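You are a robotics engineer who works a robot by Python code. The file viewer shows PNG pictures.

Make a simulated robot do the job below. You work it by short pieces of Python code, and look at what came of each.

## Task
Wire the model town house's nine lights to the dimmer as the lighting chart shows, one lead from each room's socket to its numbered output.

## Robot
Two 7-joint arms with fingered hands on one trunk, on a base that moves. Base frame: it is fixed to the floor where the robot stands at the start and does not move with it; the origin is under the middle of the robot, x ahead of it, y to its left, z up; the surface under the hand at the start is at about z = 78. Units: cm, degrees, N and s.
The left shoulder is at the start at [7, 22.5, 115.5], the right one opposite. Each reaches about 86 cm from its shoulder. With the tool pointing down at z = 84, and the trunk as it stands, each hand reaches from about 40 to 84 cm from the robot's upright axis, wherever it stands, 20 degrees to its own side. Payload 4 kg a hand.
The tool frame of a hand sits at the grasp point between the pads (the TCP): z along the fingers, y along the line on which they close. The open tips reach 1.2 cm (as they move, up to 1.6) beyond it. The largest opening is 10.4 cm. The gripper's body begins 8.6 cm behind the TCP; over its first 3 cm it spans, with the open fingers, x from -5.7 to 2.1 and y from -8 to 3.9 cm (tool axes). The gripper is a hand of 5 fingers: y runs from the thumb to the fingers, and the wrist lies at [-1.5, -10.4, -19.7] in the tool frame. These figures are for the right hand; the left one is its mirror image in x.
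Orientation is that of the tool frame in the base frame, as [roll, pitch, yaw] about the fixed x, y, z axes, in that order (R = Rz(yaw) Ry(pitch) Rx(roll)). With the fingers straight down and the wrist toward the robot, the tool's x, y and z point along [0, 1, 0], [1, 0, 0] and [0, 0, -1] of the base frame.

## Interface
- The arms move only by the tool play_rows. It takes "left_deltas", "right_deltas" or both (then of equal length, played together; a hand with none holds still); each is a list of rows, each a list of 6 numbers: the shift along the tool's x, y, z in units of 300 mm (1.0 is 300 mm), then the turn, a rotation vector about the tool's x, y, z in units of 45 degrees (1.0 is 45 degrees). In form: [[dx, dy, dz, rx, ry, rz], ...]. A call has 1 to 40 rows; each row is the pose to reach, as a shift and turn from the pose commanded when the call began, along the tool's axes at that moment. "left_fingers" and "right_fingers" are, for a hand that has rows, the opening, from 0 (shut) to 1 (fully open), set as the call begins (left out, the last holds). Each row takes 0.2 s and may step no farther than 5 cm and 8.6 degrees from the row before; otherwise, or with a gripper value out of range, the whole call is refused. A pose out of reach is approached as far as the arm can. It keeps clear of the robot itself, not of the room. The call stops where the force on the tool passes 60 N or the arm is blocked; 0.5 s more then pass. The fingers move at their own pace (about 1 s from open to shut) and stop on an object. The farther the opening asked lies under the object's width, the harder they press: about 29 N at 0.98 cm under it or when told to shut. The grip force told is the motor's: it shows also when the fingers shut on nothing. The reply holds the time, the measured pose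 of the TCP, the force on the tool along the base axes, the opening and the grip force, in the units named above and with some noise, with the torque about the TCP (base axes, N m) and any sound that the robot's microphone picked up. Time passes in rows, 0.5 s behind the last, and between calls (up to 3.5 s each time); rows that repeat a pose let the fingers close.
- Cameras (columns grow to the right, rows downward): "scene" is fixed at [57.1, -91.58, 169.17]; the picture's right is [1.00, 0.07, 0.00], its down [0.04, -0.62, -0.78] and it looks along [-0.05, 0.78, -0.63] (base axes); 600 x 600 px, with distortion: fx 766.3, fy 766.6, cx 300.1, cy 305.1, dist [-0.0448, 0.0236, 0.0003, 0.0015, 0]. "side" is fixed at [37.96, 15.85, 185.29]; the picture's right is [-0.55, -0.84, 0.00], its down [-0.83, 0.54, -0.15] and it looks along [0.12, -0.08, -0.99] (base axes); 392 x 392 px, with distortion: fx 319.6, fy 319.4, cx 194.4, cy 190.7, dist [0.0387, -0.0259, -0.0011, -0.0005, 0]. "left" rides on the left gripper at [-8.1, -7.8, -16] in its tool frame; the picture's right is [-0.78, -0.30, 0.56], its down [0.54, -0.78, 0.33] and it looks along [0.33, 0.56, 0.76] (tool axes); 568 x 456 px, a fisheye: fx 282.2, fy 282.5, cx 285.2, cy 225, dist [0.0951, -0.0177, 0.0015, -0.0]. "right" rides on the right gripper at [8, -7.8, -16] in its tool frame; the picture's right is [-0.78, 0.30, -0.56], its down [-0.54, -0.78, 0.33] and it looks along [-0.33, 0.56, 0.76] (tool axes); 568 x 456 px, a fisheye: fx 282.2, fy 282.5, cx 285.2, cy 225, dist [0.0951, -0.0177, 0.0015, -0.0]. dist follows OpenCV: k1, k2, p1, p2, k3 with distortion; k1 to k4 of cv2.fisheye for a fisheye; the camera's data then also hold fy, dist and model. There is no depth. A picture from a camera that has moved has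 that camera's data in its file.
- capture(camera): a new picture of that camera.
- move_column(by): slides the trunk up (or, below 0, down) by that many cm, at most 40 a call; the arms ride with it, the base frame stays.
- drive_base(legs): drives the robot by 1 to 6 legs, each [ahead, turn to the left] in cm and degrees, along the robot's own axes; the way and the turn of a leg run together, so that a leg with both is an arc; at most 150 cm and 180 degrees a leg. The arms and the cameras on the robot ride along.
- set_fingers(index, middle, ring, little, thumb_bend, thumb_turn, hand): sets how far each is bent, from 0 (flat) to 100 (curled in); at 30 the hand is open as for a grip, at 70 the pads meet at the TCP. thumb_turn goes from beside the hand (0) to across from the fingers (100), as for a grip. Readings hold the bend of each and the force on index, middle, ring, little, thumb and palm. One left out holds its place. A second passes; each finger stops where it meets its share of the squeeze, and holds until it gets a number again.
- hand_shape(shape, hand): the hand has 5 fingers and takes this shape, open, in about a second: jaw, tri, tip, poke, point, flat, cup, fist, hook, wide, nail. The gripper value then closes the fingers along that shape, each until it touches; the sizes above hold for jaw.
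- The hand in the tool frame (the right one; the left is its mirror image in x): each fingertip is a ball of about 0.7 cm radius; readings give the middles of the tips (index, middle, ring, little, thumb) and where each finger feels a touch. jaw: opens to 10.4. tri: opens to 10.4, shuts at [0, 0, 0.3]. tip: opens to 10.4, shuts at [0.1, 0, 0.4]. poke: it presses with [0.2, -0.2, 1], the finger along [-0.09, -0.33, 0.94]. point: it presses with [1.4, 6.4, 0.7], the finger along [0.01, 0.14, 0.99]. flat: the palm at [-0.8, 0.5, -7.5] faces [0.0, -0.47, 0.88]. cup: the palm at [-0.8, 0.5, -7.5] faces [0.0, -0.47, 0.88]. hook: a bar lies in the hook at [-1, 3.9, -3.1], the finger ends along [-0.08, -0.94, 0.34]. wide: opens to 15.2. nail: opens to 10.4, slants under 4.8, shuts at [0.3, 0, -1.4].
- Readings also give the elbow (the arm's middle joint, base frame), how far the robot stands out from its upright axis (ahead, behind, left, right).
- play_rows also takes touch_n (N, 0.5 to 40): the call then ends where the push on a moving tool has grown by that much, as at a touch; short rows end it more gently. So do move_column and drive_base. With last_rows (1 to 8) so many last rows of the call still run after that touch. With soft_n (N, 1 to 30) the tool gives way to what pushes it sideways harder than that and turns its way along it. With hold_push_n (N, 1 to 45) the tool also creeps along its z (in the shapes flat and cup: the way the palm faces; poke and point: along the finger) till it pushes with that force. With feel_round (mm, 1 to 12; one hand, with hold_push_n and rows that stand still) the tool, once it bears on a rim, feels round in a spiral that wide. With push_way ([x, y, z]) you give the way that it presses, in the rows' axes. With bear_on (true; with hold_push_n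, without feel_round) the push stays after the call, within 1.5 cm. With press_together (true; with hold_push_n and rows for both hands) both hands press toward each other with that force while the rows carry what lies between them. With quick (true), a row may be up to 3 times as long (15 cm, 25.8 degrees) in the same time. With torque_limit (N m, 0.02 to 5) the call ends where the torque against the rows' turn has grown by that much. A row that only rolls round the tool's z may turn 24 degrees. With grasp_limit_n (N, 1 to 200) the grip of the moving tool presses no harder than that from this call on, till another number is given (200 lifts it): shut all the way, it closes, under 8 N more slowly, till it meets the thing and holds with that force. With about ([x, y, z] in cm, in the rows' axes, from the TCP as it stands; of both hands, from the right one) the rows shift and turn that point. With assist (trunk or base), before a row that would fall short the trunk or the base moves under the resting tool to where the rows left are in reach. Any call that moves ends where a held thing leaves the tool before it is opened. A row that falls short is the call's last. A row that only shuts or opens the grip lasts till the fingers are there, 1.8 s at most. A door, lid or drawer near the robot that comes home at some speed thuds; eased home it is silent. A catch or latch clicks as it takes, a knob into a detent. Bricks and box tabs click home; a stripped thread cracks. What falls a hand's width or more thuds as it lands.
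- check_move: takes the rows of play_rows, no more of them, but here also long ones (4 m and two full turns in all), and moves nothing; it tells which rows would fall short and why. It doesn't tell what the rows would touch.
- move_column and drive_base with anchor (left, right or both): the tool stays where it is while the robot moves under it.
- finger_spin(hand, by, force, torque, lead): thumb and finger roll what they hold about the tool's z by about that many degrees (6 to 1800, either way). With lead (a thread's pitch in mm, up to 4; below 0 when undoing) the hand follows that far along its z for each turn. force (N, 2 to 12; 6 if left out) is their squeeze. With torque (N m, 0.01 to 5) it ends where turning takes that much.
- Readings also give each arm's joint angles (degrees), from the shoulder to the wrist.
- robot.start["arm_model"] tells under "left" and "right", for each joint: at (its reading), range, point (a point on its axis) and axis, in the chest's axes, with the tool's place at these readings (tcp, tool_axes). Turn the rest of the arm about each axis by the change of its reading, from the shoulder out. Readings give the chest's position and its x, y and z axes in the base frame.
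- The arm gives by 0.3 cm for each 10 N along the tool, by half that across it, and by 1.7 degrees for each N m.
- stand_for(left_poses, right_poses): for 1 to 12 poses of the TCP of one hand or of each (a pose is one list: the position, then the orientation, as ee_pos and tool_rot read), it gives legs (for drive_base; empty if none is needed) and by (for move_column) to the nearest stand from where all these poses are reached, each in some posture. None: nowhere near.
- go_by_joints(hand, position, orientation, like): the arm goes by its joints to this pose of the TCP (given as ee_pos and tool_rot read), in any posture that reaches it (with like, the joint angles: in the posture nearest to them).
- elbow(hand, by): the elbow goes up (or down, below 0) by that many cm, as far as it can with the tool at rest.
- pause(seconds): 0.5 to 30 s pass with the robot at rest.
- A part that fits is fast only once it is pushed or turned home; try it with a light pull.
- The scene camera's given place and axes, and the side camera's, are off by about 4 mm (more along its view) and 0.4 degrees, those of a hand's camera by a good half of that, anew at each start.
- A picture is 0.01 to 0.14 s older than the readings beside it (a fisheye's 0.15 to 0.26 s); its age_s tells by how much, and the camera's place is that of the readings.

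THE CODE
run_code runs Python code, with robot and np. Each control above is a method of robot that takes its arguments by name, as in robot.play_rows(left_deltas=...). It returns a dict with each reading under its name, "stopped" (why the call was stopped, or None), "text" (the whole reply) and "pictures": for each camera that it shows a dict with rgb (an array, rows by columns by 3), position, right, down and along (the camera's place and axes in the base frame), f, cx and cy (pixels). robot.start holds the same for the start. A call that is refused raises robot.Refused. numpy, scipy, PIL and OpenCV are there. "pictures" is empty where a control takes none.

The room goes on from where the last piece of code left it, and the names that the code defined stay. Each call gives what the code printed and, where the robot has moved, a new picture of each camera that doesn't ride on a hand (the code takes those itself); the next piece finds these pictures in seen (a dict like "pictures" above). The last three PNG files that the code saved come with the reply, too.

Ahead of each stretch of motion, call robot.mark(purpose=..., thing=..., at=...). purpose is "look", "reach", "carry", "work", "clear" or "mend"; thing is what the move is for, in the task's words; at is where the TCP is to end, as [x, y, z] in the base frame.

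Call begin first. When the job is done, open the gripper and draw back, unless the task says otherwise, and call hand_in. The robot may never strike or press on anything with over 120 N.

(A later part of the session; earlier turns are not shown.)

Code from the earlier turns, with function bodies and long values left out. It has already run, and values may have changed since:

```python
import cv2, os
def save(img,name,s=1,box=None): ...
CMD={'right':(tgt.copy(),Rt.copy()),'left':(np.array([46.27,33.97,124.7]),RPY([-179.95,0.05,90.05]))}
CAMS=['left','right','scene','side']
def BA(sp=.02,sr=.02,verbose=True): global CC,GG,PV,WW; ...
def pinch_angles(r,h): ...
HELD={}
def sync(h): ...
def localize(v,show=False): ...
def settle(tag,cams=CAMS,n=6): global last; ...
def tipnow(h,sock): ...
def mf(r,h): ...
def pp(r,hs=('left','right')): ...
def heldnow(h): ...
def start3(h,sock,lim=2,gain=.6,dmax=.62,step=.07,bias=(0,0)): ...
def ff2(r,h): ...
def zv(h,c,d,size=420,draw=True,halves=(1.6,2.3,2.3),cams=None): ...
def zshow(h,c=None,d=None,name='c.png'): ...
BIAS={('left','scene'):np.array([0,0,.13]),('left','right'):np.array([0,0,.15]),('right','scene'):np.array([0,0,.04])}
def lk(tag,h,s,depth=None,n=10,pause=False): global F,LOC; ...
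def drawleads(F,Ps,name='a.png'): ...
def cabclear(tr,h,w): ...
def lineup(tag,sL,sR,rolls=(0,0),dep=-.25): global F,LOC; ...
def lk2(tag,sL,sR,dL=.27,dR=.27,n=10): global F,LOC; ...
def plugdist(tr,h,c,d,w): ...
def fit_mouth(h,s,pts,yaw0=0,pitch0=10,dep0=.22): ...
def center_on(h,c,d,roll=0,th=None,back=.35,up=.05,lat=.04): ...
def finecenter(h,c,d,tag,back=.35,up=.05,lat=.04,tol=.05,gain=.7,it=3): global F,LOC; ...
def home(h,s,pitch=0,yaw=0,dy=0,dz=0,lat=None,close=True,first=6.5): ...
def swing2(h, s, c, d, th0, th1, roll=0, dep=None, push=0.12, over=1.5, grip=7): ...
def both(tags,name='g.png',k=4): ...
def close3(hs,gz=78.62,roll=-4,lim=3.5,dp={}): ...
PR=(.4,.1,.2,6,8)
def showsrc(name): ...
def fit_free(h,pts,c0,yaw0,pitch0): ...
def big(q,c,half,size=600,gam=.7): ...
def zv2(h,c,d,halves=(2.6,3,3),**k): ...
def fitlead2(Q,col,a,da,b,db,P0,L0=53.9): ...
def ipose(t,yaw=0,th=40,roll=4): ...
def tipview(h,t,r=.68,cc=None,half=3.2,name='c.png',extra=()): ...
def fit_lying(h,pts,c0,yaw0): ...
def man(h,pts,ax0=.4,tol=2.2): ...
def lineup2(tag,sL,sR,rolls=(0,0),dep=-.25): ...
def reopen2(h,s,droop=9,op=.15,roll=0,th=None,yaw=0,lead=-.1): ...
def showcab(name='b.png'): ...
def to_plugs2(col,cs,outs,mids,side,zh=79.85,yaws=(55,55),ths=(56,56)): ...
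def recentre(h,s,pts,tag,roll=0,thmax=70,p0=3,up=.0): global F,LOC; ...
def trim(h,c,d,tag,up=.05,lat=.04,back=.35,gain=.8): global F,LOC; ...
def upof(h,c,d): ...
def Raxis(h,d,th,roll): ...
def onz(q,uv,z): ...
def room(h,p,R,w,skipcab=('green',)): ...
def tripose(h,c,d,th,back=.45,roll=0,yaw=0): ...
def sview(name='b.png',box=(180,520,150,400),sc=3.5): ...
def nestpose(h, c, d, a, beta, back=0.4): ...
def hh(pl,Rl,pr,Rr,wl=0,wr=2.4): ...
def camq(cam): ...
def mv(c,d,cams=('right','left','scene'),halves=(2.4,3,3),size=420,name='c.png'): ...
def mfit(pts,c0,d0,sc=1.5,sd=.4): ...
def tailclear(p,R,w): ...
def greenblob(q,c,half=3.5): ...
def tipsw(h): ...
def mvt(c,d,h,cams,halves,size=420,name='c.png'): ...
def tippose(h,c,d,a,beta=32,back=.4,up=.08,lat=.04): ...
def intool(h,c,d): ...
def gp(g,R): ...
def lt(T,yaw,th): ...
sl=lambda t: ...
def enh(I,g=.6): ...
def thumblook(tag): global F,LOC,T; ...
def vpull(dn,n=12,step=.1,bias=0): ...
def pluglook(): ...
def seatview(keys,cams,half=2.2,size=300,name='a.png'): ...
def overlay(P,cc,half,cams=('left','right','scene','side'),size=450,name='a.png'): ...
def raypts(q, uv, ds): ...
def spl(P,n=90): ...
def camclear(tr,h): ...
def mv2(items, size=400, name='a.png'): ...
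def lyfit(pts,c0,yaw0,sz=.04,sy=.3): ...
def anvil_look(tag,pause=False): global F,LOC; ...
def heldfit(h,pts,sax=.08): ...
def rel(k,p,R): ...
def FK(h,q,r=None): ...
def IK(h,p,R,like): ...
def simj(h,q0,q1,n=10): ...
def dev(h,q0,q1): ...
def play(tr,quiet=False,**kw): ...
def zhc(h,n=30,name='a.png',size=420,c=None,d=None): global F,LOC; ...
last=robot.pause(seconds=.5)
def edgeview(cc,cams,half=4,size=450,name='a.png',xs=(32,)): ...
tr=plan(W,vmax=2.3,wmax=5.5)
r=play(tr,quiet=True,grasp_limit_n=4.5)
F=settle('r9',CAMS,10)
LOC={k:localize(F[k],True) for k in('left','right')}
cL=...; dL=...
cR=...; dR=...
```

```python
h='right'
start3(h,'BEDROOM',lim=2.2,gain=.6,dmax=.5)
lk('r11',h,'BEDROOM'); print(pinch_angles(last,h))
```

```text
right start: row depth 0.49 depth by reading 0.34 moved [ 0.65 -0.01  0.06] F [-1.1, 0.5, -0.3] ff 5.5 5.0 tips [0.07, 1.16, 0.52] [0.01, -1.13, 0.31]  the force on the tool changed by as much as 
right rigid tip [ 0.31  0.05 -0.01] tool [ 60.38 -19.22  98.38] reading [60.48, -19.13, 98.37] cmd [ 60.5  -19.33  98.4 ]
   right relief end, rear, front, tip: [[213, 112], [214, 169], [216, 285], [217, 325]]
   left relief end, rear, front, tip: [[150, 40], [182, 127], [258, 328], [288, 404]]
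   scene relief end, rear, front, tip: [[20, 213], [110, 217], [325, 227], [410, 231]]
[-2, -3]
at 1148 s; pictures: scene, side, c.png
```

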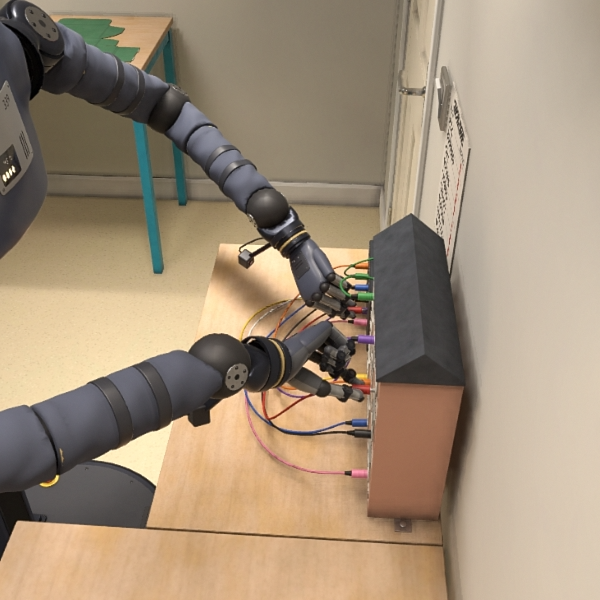

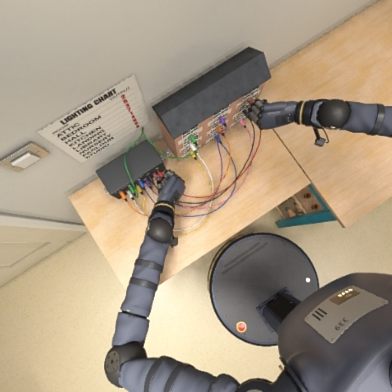

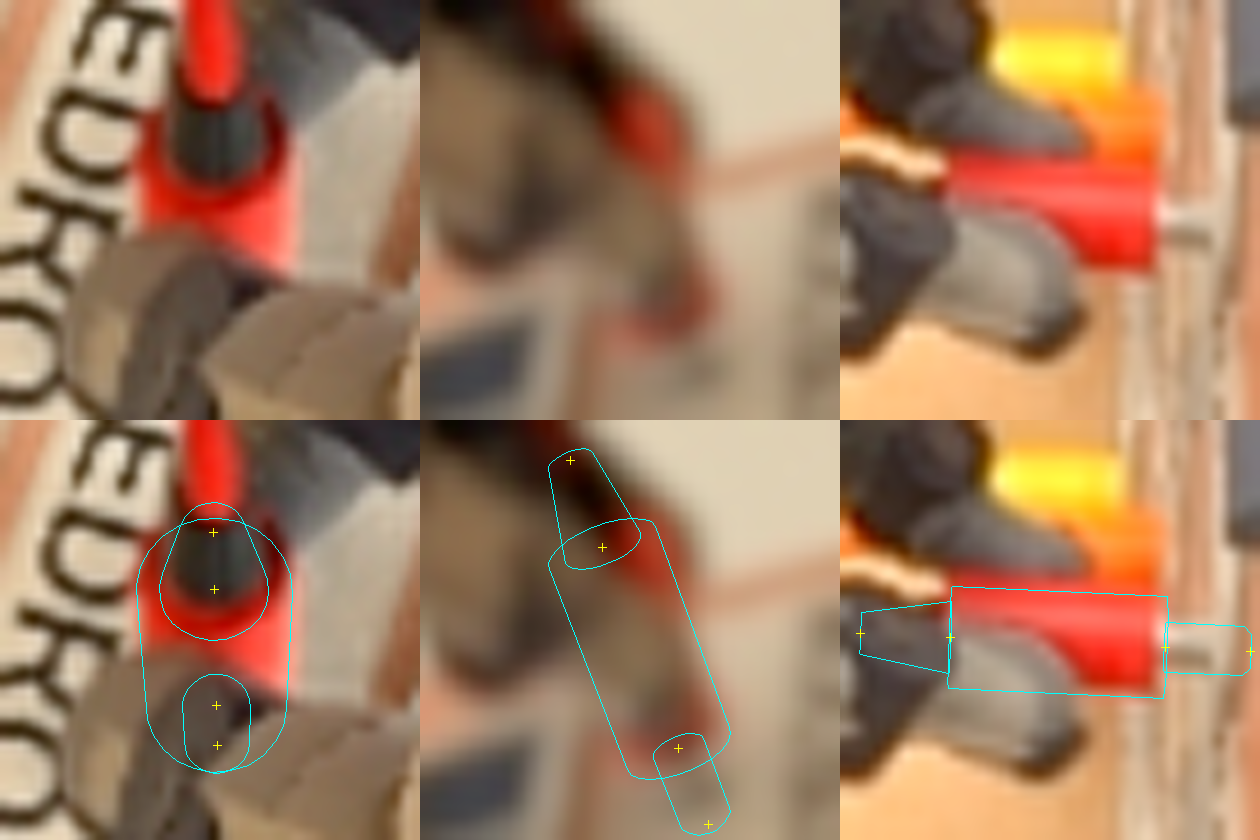

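```python
for n in ['fit_mouth','home','lk','start3','level','man','zshow','sync','press2','tug','seatview']:
    try: showsrc(n)
    except Exception as e: print(n,e)
h='right'
c,d=fit_mouth(h,'BEDROOM',[('right',-2.2,213,88,5),('right',-1.2,215,146,3),('right',1.2,222,275,7),('scene',-1.2,105,207,7),('scene',1.2,315,221,5)],0,0,.25)
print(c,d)
```

```text
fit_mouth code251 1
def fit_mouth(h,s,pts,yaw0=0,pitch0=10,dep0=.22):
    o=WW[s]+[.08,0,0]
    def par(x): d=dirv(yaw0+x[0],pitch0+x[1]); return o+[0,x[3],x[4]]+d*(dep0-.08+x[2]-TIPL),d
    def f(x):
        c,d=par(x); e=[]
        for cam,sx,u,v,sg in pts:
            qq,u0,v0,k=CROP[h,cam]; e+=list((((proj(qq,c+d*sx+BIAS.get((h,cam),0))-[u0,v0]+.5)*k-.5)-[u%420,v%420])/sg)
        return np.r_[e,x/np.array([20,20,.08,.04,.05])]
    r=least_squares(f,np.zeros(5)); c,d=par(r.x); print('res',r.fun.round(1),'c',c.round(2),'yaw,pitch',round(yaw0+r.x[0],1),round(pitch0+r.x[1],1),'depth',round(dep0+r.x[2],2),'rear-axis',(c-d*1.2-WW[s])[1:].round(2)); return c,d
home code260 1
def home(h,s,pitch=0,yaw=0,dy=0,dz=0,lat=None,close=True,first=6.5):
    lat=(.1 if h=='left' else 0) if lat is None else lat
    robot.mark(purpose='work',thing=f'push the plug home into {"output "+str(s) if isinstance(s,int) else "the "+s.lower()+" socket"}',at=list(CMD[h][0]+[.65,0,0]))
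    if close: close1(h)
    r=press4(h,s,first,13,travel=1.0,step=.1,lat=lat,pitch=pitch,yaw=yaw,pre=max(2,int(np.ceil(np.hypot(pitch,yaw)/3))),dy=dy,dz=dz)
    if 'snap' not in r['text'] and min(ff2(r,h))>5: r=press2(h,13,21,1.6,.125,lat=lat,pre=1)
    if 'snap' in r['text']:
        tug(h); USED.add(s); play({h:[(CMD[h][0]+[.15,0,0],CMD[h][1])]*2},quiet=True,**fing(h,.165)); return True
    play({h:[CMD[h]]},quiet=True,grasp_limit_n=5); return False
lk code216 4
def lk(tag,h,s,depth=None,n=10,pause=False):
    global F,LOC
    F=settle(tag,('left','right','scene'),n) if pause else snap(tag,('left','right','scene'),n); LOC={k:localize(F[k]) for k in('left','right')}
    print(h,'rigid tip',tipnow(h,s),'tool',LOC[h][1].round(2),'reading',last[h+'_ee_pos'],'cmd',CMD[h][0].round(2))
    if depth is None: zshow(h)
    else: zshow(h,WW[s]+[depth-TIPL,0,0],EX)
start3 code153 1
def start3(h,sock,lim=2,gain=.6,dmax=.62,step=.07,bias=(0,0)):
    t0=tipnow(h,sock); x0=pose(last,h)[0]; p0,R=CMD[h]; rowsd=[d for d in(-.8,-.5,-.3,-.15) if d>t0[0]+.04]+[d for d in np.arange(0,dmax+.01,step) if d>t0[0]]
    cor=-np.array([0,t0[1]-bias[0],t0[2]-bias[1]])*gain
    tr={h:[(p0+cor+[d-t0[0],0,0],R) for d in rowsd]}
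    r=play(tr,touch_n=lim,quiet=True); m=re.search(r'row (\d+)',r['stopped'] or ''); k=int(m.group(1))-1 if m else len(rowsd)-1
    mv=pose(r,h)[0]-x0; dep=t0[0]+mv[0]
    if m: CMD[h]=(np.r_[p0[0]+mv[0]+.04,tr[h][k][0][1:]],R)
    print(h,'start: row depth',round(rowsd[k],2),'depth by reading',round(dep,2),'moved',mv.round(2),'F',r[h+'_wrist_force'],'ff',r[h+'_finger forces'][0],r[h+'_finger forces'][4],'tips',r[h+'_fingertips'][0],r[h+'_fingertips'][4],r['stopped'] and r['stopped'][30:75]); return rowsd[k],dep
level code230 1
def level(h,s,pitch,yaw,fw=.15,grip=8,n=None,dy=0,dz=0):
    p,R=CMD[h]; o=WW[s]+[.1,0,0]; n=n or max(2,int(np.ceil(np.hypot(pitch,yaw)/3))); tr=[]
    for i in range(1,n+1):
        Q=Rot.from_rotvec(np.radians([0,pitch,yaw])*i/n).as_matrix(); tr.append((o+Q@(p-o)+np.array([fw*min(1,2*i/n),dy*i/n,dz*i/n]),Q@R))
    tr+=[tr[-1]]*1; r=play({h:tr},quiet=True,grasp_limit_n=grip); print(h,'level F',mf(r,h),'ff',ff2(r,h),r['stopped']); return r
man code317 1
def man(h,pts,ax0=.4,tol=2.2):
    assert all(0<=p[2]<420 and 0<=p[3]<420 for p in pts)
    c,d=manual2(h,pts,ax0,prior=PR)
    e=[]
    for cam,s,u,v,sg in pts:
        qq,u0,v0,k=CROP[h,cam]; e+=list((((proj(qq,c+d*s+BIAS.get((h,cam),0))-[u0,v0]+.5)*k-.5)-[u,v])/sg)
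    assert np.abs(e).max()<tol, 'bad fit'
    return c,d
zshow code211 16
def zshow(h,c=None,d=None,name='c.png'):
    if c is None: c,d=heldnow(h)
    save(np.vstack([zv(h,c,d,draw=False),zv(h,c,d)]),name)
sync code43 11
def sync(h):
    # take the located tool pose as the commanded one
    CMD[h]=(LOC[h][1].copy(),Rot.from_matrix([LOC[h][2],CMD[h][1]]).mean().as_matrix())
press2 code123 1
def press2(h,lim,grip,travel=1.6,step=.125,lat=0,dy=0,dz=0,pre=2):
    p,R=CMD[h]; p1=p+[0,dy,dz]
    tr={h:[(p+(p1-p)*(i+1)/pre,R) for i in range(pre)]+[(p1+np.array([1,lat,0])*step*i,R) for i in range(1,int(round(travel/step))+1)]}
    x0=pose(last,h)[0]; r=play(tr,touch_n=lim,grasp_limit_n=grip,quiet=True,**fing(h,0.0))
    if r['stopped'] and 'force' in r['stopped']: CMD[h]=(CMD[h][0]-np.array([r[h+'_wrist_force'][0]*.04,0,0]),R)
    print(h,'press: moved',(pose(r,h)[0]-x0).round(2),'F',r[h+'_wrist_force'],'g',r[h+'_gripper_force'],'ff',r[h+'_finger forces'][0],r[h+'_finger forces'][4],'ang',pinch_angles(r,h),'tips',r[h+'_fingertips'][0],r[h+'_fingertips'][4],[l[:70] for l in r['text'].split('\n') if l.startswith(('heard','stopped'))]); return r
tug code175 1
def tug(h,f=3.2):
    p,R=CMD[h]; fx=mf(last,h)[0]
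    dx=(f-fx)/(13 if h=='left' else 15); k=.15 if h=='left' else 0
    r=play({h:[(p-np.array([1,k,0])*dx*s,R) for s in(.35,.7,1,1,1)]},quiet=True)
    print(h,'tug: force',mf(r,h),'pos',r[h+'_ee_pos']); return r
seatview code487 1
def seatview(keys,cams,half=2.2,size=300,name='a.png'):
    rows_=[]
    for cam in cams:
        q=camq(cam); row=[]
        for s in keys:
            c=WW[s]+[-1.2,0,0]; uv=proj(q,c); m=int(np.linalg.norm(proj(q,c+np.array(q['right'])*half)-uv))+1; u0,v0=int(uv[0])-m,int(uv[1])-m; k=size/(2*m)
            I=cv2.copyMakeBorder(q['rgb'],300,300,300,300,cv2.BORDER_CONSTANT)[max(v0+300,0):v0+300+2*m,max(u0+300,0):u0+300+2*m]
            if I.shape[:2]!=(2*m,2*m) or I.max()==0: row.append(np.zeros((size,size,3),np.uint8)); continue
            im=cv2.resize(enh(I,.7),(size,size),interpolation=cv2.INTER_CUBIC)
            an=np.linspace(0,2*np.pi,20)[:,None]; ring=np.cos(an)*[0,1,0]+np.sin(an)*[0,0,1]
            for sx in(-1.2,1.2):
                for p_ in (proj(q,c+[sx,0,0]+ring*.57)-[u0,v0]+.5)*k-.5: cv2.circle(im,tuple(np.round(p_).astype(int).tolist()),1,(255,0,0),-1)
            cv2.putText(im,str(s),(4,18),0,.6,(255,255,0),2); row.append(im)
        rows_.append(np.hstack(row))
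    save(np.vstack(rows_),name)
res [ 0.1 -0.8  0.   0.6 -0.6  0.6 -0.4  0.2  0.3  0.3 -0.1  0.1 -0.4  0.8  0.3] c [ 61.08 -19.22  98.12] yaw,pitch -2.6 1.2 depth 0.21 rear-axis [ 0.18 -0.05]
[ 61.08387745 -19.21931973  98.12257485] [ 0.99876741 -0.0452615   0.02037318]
at 1148 s; pictures: none, as the robot has not moved
```

```python
ok=home(h,'BEDROOM',pitch=1.2,yaw=2.6,dy=0,dz=.02,close=False)
print(ok)
lk('r_bed_home',h,'BEDROOM',.95)
```

```text
right press: moved [ 0.2  -0.2   0.12] F [-2.8, 0.3, -0.8] g 12.7 ff 13.1 13.4 ang [-11, -2] tips [0.15, 1.01, 0.41] [0.01, -1.13, 0.31] ['stopped in row 9 (right hand): the force on the tool changed by as muc']
right press: moved [ 0.56  0.03 -0.04] F [-5.7, -0.8, 0.1] g 20.5 ff 21.8 23.1 ang [-5, -9] tips [0.15, 1.0, 0.48] [0.13, -1.05, 0.28] ['heard: snap', 'stopped in row 14 (right hand): the force on the tool changed by as mu']
right tug: force [2.52, -2.0, -0.47] pos [61.18, -19.3, 98.36]
True
right rigid tip [1.04 0.15 0.04] tool [ 61.12 -19.25  98.49] reading [61.02, -19.31, 98.48] cmd [ 61.02 -19.3   98.45]
   right relief end, rear, front, tip: [[215, 104], [218, 168], [223, 299], [225, 344]]
   left relief end, rear, front, tip: [[153, 37], [185, 123], [261, 320], [290, 395]]
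   scene relief end, rear, front, tip: [[19, 217], [109, 222], [324, 232], [409, 236]]
at 1155 s; pictures: scene, side, c.png
```

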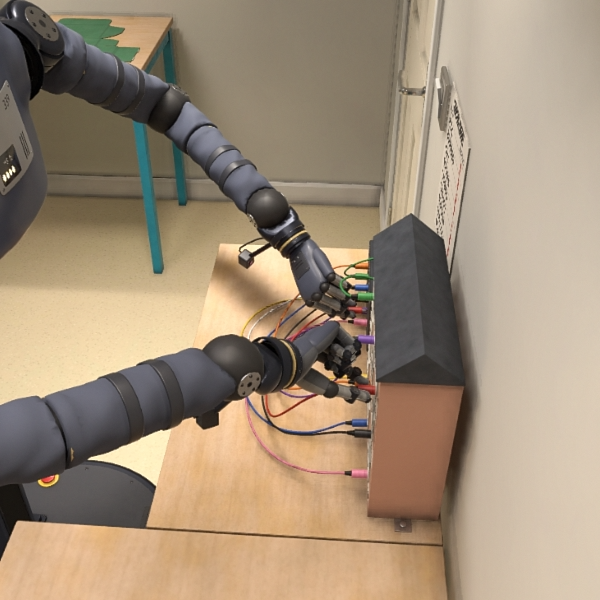

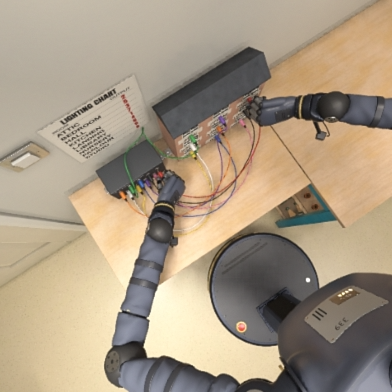

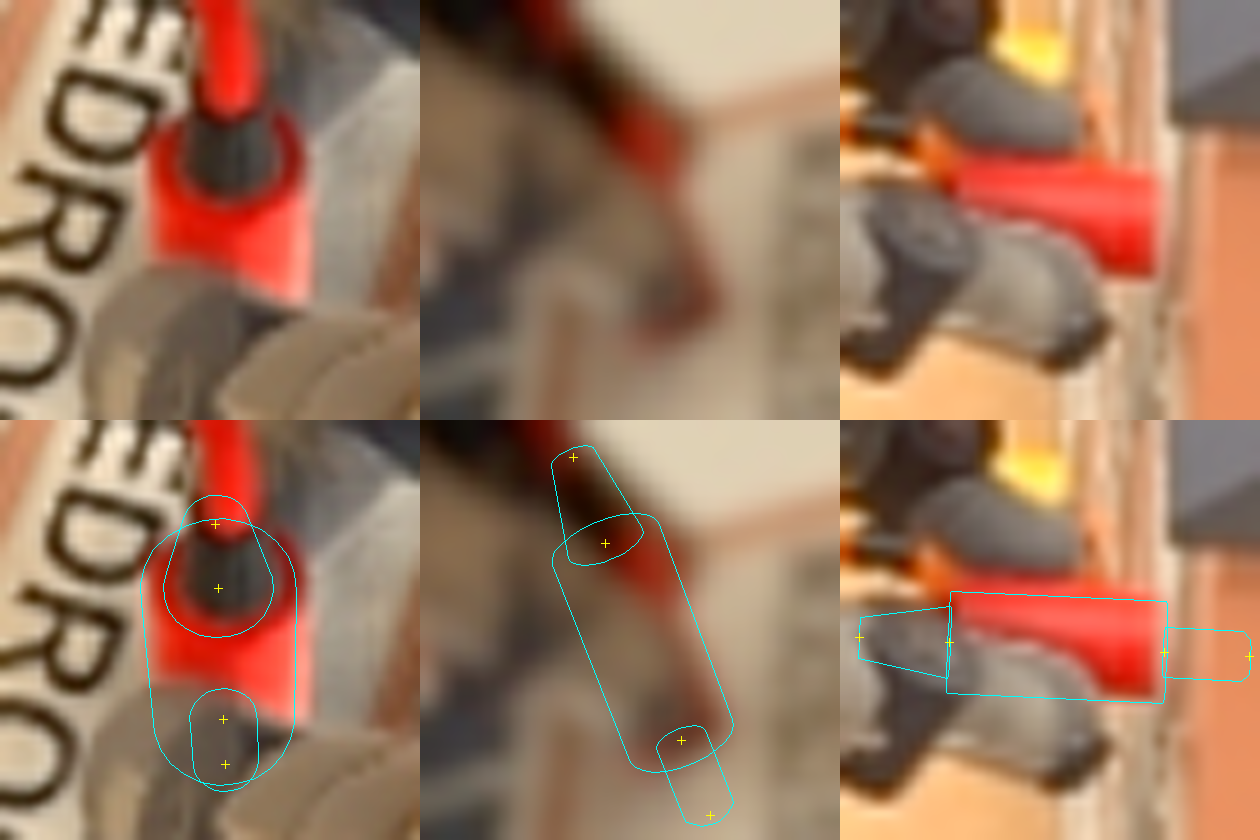

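```python
print(tipnow('left',5), ff2(last,'left'), pinch_angles(last,'left'), mf(last,'left'))
zshow('left')
```

```text
[-0.31 -0.09  0.12] (3.5, 3.3) [-18, 25] [-0.5, 0.7, 0.5]
   left relief end, rear, front, tip: [[234, 113], [227, 172], [211, 295], [206, 337]]
   right relief end, rear, front, tip: [[221, 38], [223, 121], [228, 314], [230, 387]]
   scene relief end, rear, front, tip: [[33, 213], [120, 217], [327, 227], [409, 230]]
at 1155 s; pictures: c.png
```

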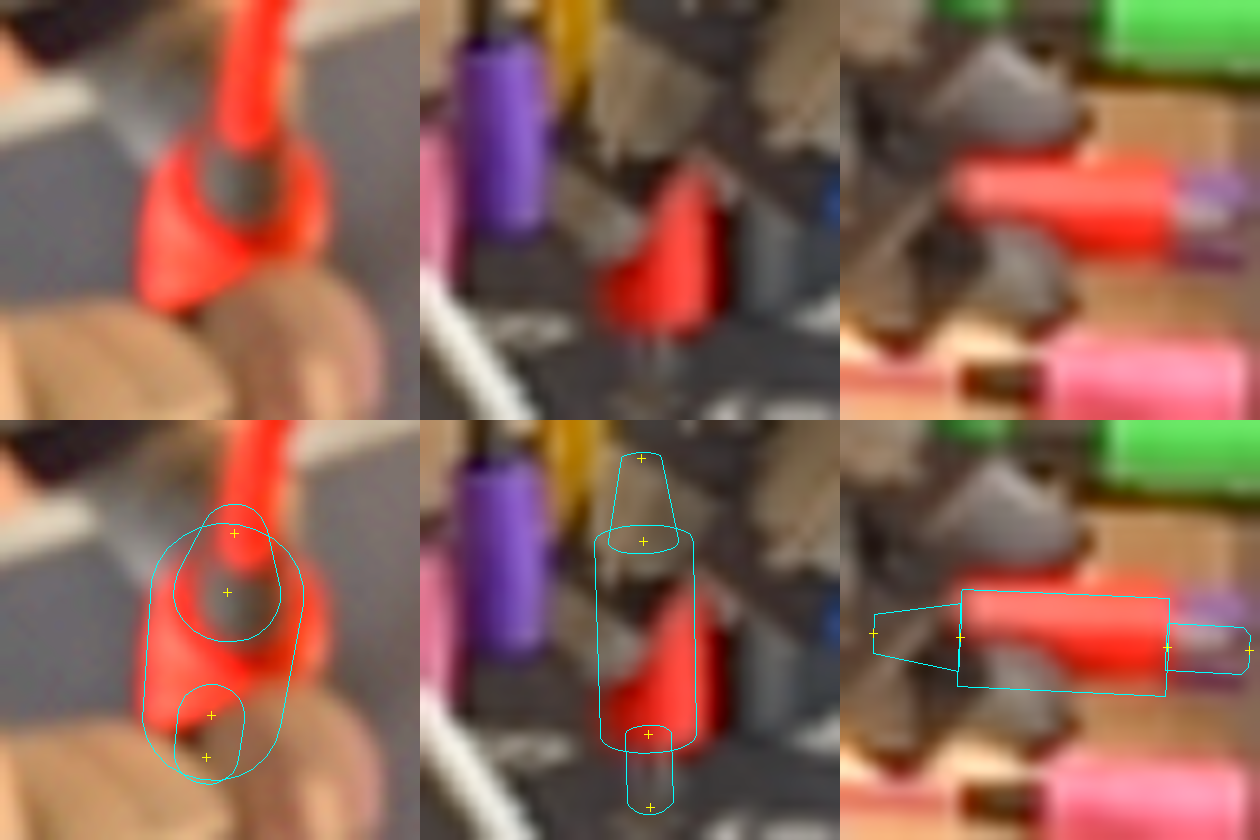

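```python
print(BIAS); 
for n in ['zv','manual2','zhc','lineup2','tipnow','heldfit','upof']:
    showsrc(n)
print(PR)
c,d=heldnow('left')
im=zv('left',c,d,draw=False)
I=cv2.resize(im[:,:840],None,fx=1.8,fy=1.8,interpolation=cv2.INTER_CUBIC)
for x in range(0,840,50):
    cv2.line(I,(int(x*1.8),0),(int(x*1.8),10),(0,255,255),1); cv2.putText(I,str(x%420),(int(x*1.8),22),0,.4,(0,255,255),1)
for y in range(0,420,50):
    cv2.line(I,(0,int(y*1.8)),(10,int(y*1.8)),(0,255,255),1); cv2.putText(I,str(y),(12,int(y*1.8)+4),0,.4,(0,255,255),1)
save(I,'a.png')
```

```text
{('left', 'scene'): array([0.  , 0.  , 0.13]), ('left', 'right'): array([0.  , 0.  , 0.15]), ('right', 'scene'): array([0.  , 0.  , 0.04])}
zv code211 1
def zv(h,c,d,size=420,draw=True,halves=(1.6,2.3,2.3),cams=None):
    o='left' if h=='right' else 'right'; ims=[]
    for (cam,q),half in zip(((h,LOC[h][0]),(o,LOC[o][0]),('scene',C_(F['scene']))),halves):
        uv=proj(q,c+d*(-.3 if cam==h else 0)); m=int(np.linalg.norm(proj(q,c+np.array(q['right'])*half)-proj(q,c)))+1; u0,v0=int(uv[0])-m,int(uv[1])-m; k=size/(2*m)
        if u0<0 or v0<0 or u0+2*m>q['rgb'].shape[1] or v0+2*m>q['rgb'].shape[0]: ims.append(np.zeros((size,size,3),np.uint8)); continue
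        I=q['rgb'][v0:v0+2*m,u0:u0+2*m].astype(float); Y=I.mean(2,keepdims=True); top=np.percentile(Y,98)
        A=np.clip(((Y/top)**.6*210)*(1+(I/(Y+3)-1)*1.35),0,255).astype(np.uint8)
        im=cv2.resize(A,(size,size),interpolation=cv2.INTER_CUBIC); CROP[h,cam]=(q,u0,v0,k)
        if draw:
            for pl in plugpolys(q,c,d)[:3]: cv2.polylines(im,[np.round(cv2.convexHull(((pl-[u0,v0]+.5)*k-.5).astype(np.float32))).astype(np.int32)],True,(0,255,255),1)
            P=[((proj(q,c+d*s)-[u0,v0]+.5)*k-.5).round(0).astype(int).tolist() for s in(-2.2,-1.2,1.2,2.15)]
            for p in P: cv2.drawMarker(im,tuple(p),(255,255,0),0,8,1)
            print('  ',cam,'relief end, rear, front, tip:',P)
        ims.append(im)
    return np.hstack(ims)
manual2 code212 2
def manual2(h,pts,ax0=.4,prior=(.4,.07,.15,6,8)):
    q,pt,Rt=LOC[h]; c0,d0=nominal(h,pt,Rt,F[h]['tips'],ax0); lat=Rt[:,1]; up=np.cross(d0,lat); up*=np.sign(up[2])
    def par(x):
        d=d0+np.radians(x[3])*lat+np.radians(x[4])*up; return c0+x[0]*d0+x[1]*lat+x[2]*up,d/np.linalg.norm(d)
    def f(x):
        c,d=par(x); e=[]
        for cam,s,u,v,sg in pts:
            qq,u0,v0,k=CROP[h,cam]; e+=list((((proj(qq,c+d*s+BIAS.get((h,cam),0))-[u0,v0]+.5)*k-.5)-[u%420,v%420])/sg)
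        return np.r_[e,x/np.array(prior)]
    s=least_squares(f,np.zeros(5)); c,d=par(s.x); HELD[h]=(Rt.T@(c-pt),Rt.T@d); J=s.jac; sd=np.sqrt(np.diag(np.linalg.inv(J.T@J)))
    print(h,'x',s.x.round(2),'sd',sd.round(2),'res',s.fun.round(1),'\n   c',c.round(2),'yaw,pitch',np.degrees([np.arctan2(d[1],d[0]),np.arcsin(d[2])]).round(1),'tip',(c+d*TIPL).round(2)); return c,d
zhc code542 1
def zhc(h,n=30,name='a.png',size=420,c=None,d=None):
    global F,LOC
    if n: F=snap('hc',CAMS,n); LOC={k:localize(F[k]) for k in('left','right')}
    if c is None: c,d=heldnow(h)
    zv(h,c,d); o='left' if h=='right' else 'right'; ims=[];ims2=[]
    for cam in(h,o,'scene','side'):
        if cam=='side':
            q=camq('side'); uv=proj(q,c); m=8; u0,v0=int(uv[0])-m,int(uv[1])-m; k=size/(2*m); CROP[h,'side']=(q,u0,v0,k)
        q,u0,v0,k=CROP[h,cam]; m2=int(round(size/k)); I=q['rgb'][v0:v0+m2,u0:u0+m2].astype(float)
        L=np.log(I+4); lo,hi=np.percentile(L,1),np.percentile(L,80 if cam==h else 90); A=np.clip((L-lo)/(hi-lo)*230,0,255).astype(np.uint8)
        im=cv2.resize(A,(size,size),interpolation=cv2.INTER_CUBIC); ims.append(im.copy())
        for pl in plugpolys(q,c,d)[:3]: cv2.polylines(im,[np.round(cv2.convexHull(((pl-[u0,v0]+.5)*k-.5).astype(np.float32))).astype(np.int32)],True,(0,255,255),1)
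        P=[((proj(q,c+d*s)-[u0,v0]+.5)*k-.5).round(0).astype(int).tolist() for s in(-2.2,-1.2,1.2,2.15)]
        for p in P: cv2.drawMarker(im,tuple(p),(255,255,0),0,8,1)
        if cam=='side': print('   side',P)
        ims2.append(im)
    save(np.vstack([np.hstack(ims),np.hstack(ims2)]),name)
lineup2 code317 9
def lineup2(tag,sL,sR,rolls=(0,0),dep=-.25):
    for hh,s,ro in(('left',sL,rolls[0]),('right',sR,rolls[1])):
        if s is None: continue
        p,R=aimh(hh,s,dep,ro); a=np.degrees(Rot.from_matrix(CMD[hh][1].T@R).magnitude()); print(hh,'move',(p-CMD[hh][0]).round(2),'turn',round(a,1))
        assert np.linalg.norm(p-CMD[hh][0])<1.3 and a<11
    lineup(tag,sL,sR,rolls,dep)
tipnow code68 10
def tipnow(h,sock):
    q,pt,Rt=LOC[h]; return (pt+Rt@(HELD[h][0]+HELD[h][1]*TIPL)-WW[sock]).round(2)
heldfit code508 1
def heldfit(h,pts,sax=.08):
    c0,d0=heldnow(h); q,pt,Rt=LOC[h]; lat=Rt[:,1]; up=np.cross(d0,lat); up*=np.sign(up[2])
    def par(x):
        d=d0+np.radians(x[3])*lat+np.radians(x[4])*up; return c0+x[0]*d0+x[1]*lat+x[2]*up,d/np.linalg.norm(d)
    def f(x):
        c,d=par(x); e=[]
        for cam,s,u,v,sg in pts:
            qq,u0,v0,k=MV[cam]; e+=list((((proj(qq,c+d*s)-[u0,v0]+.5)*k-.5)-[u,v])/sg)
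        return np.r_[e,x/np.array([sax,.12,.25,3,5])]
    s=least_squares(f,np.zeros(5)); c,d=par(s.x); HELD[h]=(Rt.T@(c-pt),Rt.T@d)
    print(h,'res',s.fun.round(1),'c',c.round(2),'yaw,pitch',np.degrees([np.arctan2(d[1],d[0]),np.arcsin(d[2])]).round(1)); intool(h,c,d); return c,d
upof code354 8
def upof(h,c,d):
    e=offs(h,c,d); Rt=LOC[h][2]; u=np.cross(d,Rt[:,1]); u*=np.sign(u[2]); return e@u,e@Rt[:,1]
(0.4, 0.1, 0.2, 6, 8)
at 1155 s; pictures: a.png
```

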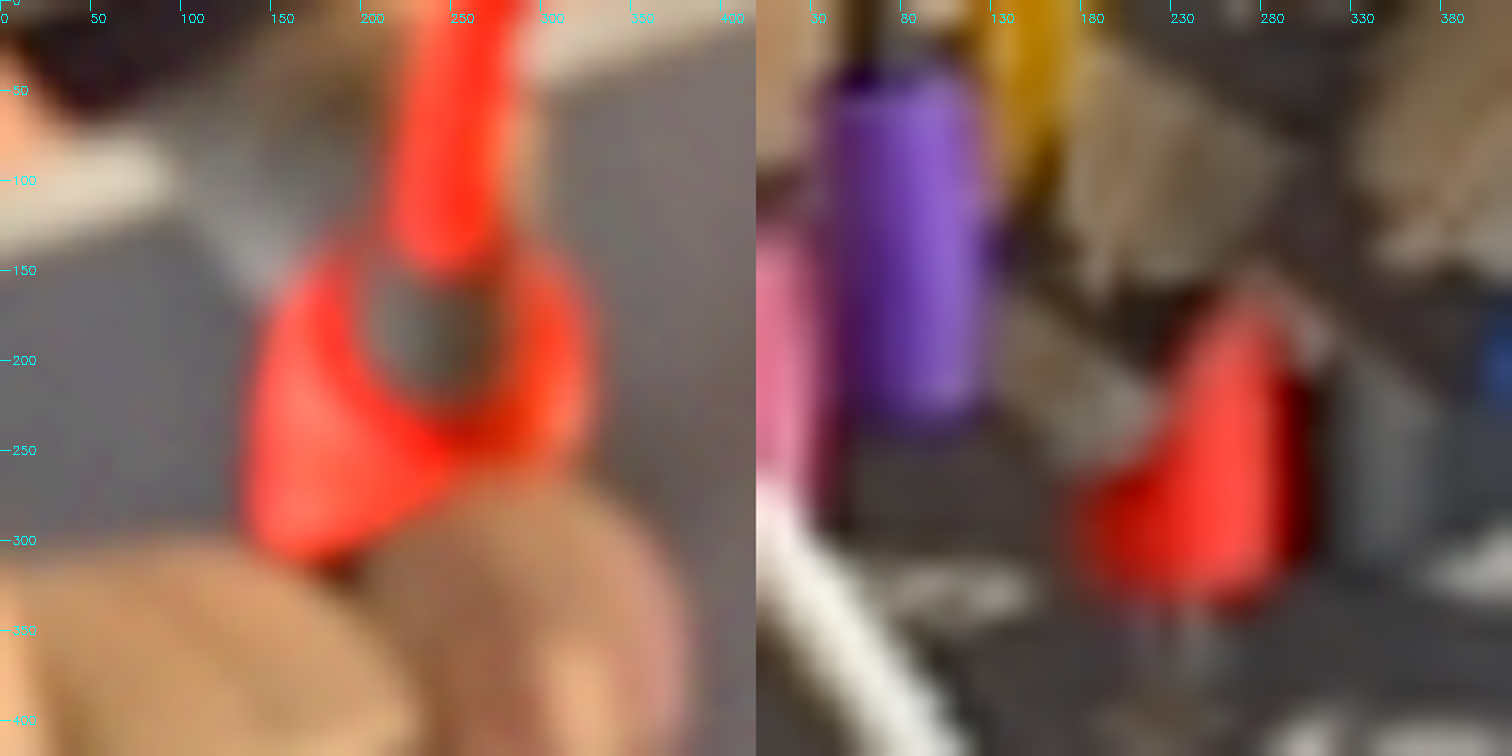

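```python
H0=HELD['left']
c,d=man('left',[('left',-2.2,249,138,7),('left',-1.2,244,188,4),('left',1.2,206,285,8),('right',1.2,236,312,6),('right',2.15,228,385,8),('scene',-1.2,115,200,7),('scene',1.2,330,208,5),('scene',2.15,410,213,6)],.47,tol=3)
print(tipnow('left',5), upof('left',c,d))
zhc('left',30,c=None)
```

```text
left x [0.06 0.07 0.17 4.47 6.74] sd [0.03 0.03 0.02 1.14 0.95] res [ 0.7 -0.3 -0.8  0.3  1.   1.7  0.8 -0.   1.8  0.3  0.5  0.3 -1.   1.5 -0.5  1.3  0.2  0.7  0.8  0.7  0.8] 
   c [60.58 13.37 85.22] yaw,pitch [-3.1  0.9] tip [62.73 13.26 85.26]
   plug from G: across -0.13 (want .04) up -0.08 (want -.05) pinch behind middle 0.50
[-0.33 -0.09  0.13] (np.float64(-0.08287945712679401), np.float64(-0.1312079893977483))
   left relief end, rear, front, tip: [[245, 118], [232, 171], [205, 280], [195, 318]]
   right relief end, rear, front, tip: [[223, 43], [225, 128], [229, 324], [231, 399]]
   scene relief end, rear, front, tip: [[32, 205], [118, 211], [325, 224], [406, 230]]
   side [[315, 381], [274, 311], [176, 143], [138, 76]]
at 1155 s; pictures: a.png
```

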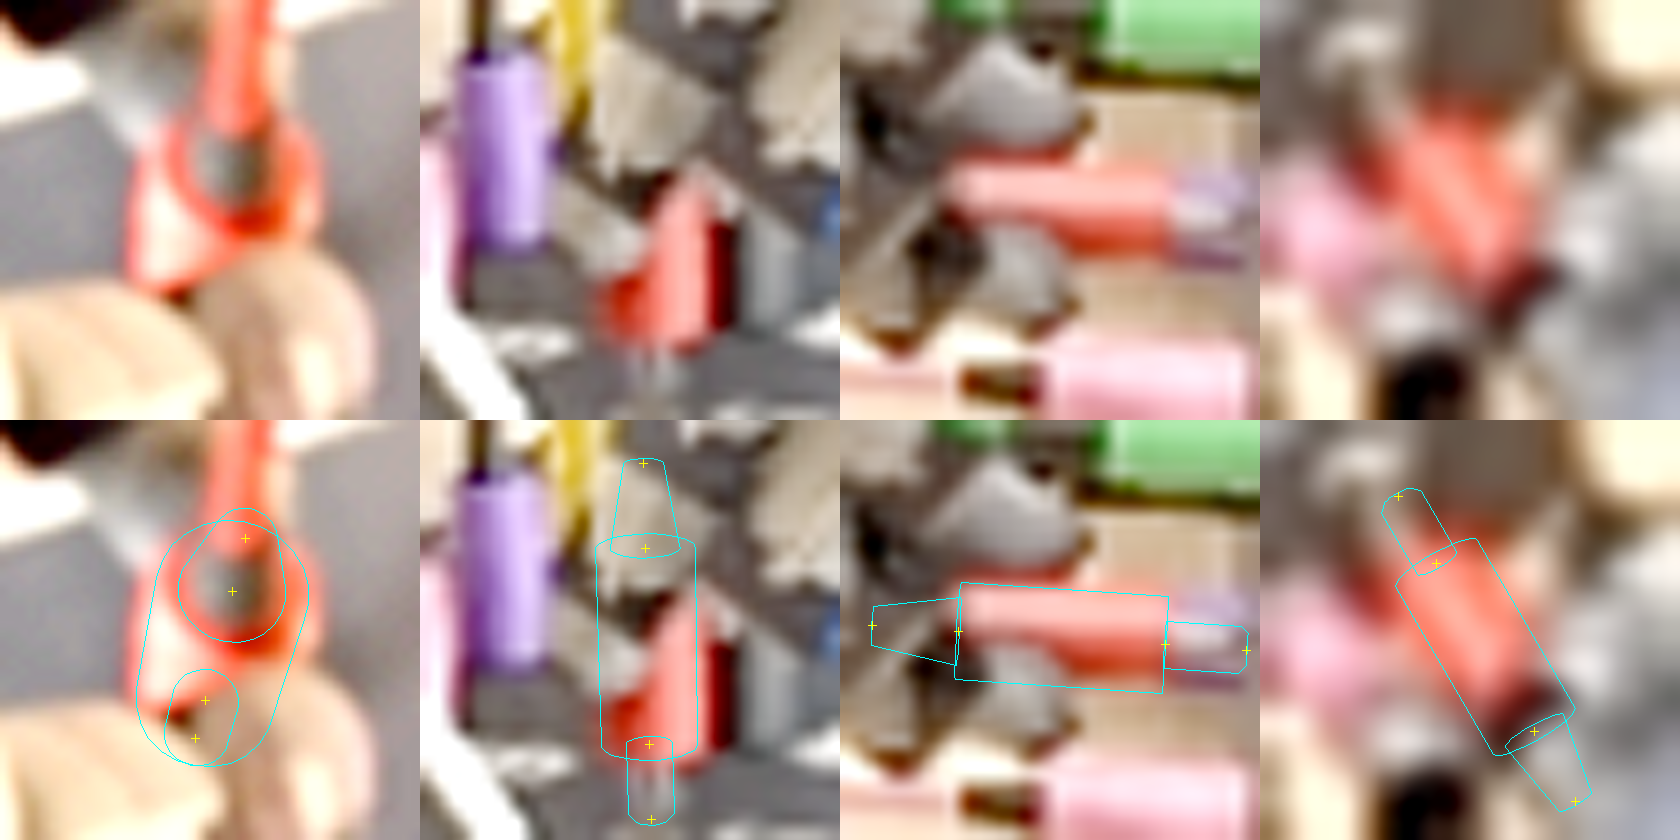

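```python
print({k:WW[k].round(2).tolist() for k in range(1,10)})
seatview([1,2,3,4,8,9],('scene','right'),half=2.3,size=280,name='b.png')
c,d=man('left',[('left',-2.2,243,122,7),('left',-1.2,237,168,4),('left',1.2,197,260,8),('right',1.2,240,325,6),('right',2.15,232,398,8),('scene',-1.2,112,198,7),('scene',1.2,328,207,5),('scene',2.15,408,213,6)],.47,tol=3)
print(tipnow('left',5), upof('left',c,d))
zshow('left')
```

```text
{1: [63.06, 26.99, 85.13], 2: [63.06, 23.58, 85.13], 3: [63.06, 20.17, 85.13], 4: [63.06, 16.76, 85.13], 5: [63.06, 13.35, 85.13], 6: [63.06, 25.28, 81.11], 7: [63.06, 21.87, 81.11], 8: [63.06, 18.46, 81.11], 9: [63.06, 15.05, 81.11]}
left x [0.03 0.07 0.17 5.3  7.57] sd [0.03 0.03 0.02 1.14 0.96] res [ 0.9 -0.5 -0.9  0.6  0.5  2.1  0.4 -0.2  1.5  0.2  0.6  0.6 -1.1  1.6 -0.6  1.2  0.1  0.7  0.9  0.9  0.9] 
   c [60.55 13.37 85.23] yaw,pitch [-3.9  1.6] tip [62.7  13.22 85.29]
   plug from G: across -0.13 (want .04) up -0.08 (want -.05) pinch behind middle 0.47
[-0.36 -0.13  0.17] (np.float64(-0.07909629695944229), np.float64(-0.12830582554310596))
   left relief end, rear, front, tip: [[249, 127], [233, 179], [201, 286], [190, 323]]
   right relief end, rear, front, tip: [[222, 40], [225, 125], [230, 322], [233, 398]]
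   scene relief end, rear, front, tip: [[30, 205], [116, 211], [322, 224], [404, 229]]
at 1155 s; pictures: b.png, c.png
```

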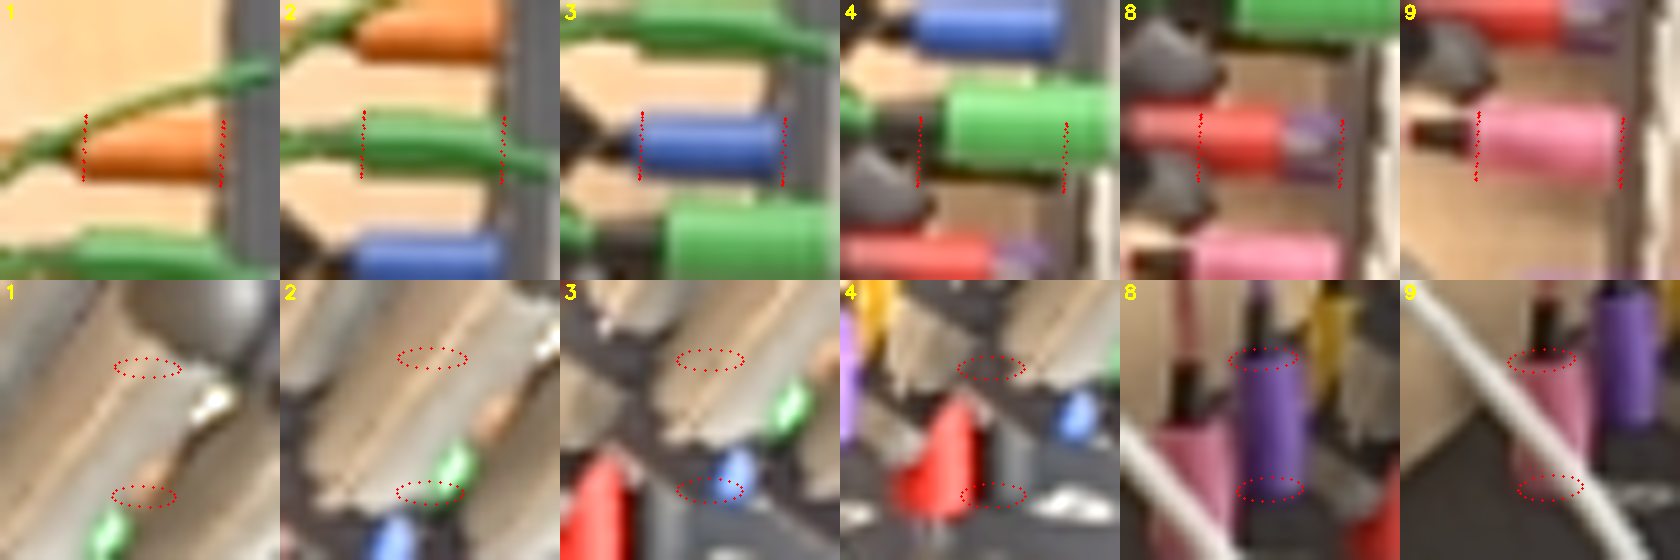

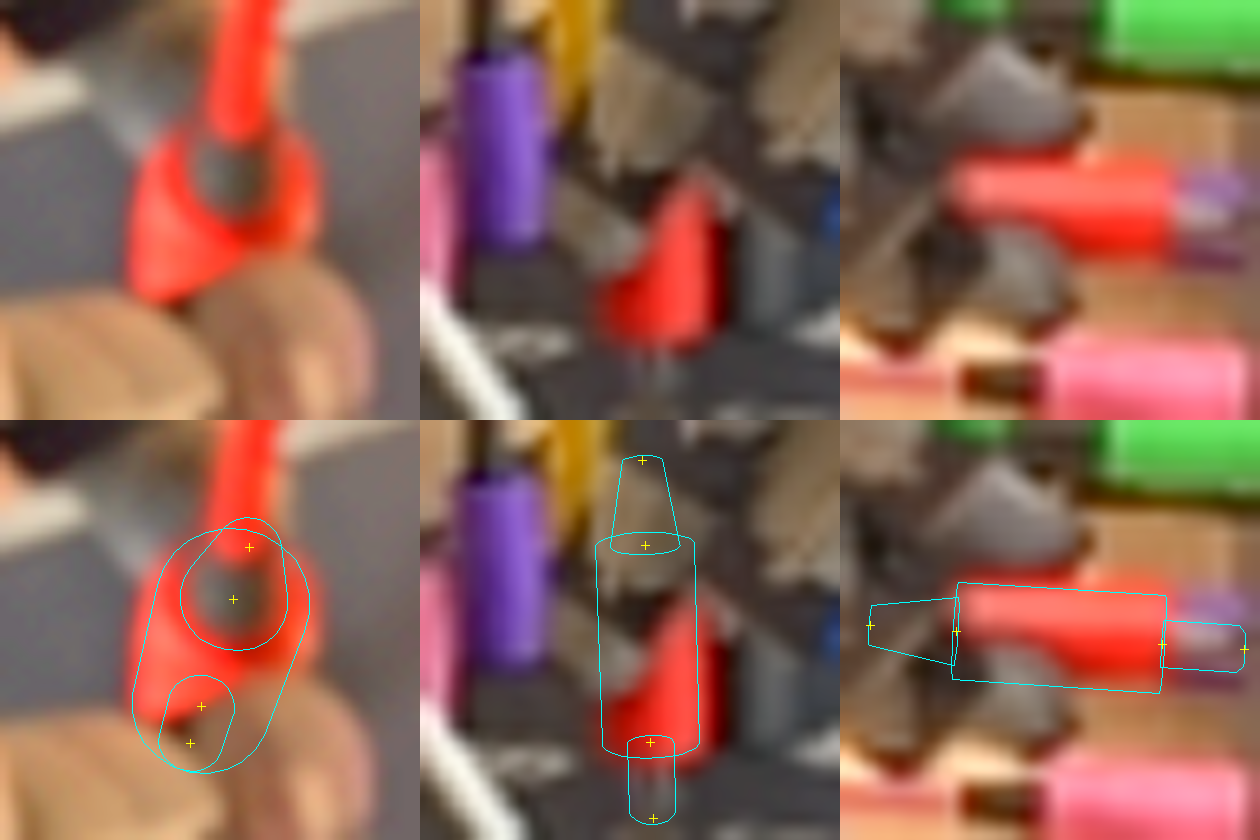

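```python
robot.mark(purpose='carry',thing='red plug of the bedroom lead to output 5',at=list(CMD['left'][0]+[.6,.09,-.16]))
start3('left',5,lim=2.2,gain=.7,dmax=.5,bias=(0,-.06))
lk('l5_start','left',5)
print(mf(last,'left'),ff2(last,'left'),pinch_angles(last,'left'))
```

```text
left start: row depth 0.21 depth by reading 0.05 moved [ 0.41  0.14 -0.1 ] F [-0.8, 0.2, -0.1] ff 2.5 2.4 tips [-0.16, 0.92, 0.4] [-0.03, -1.15, 0.12] the force on the tool changed by as much as w
left rigid tip [-0.    0.01  0.12] tool [60.14 13.38 85.46] reading [60.17, 13.45, 85.49] cmd [60.27 13.42 85.23]
   left relief end, rear, front, tip: [[249, 127], [233, 179], [201, 286], [190, 323]]
   right relief end, rear, front, tip: [[221, 27], [223, 116], [229, 325], [232, 405]]
   scene relief end, rear, front, tip: [[31, 217], [117, 223], [323, 236], [405, 241]]
[-0.8, 0.2, -0.1] (2.5, 2.4) [-17, 5]
at 1160 s; pictures: scene, side, c.png
```

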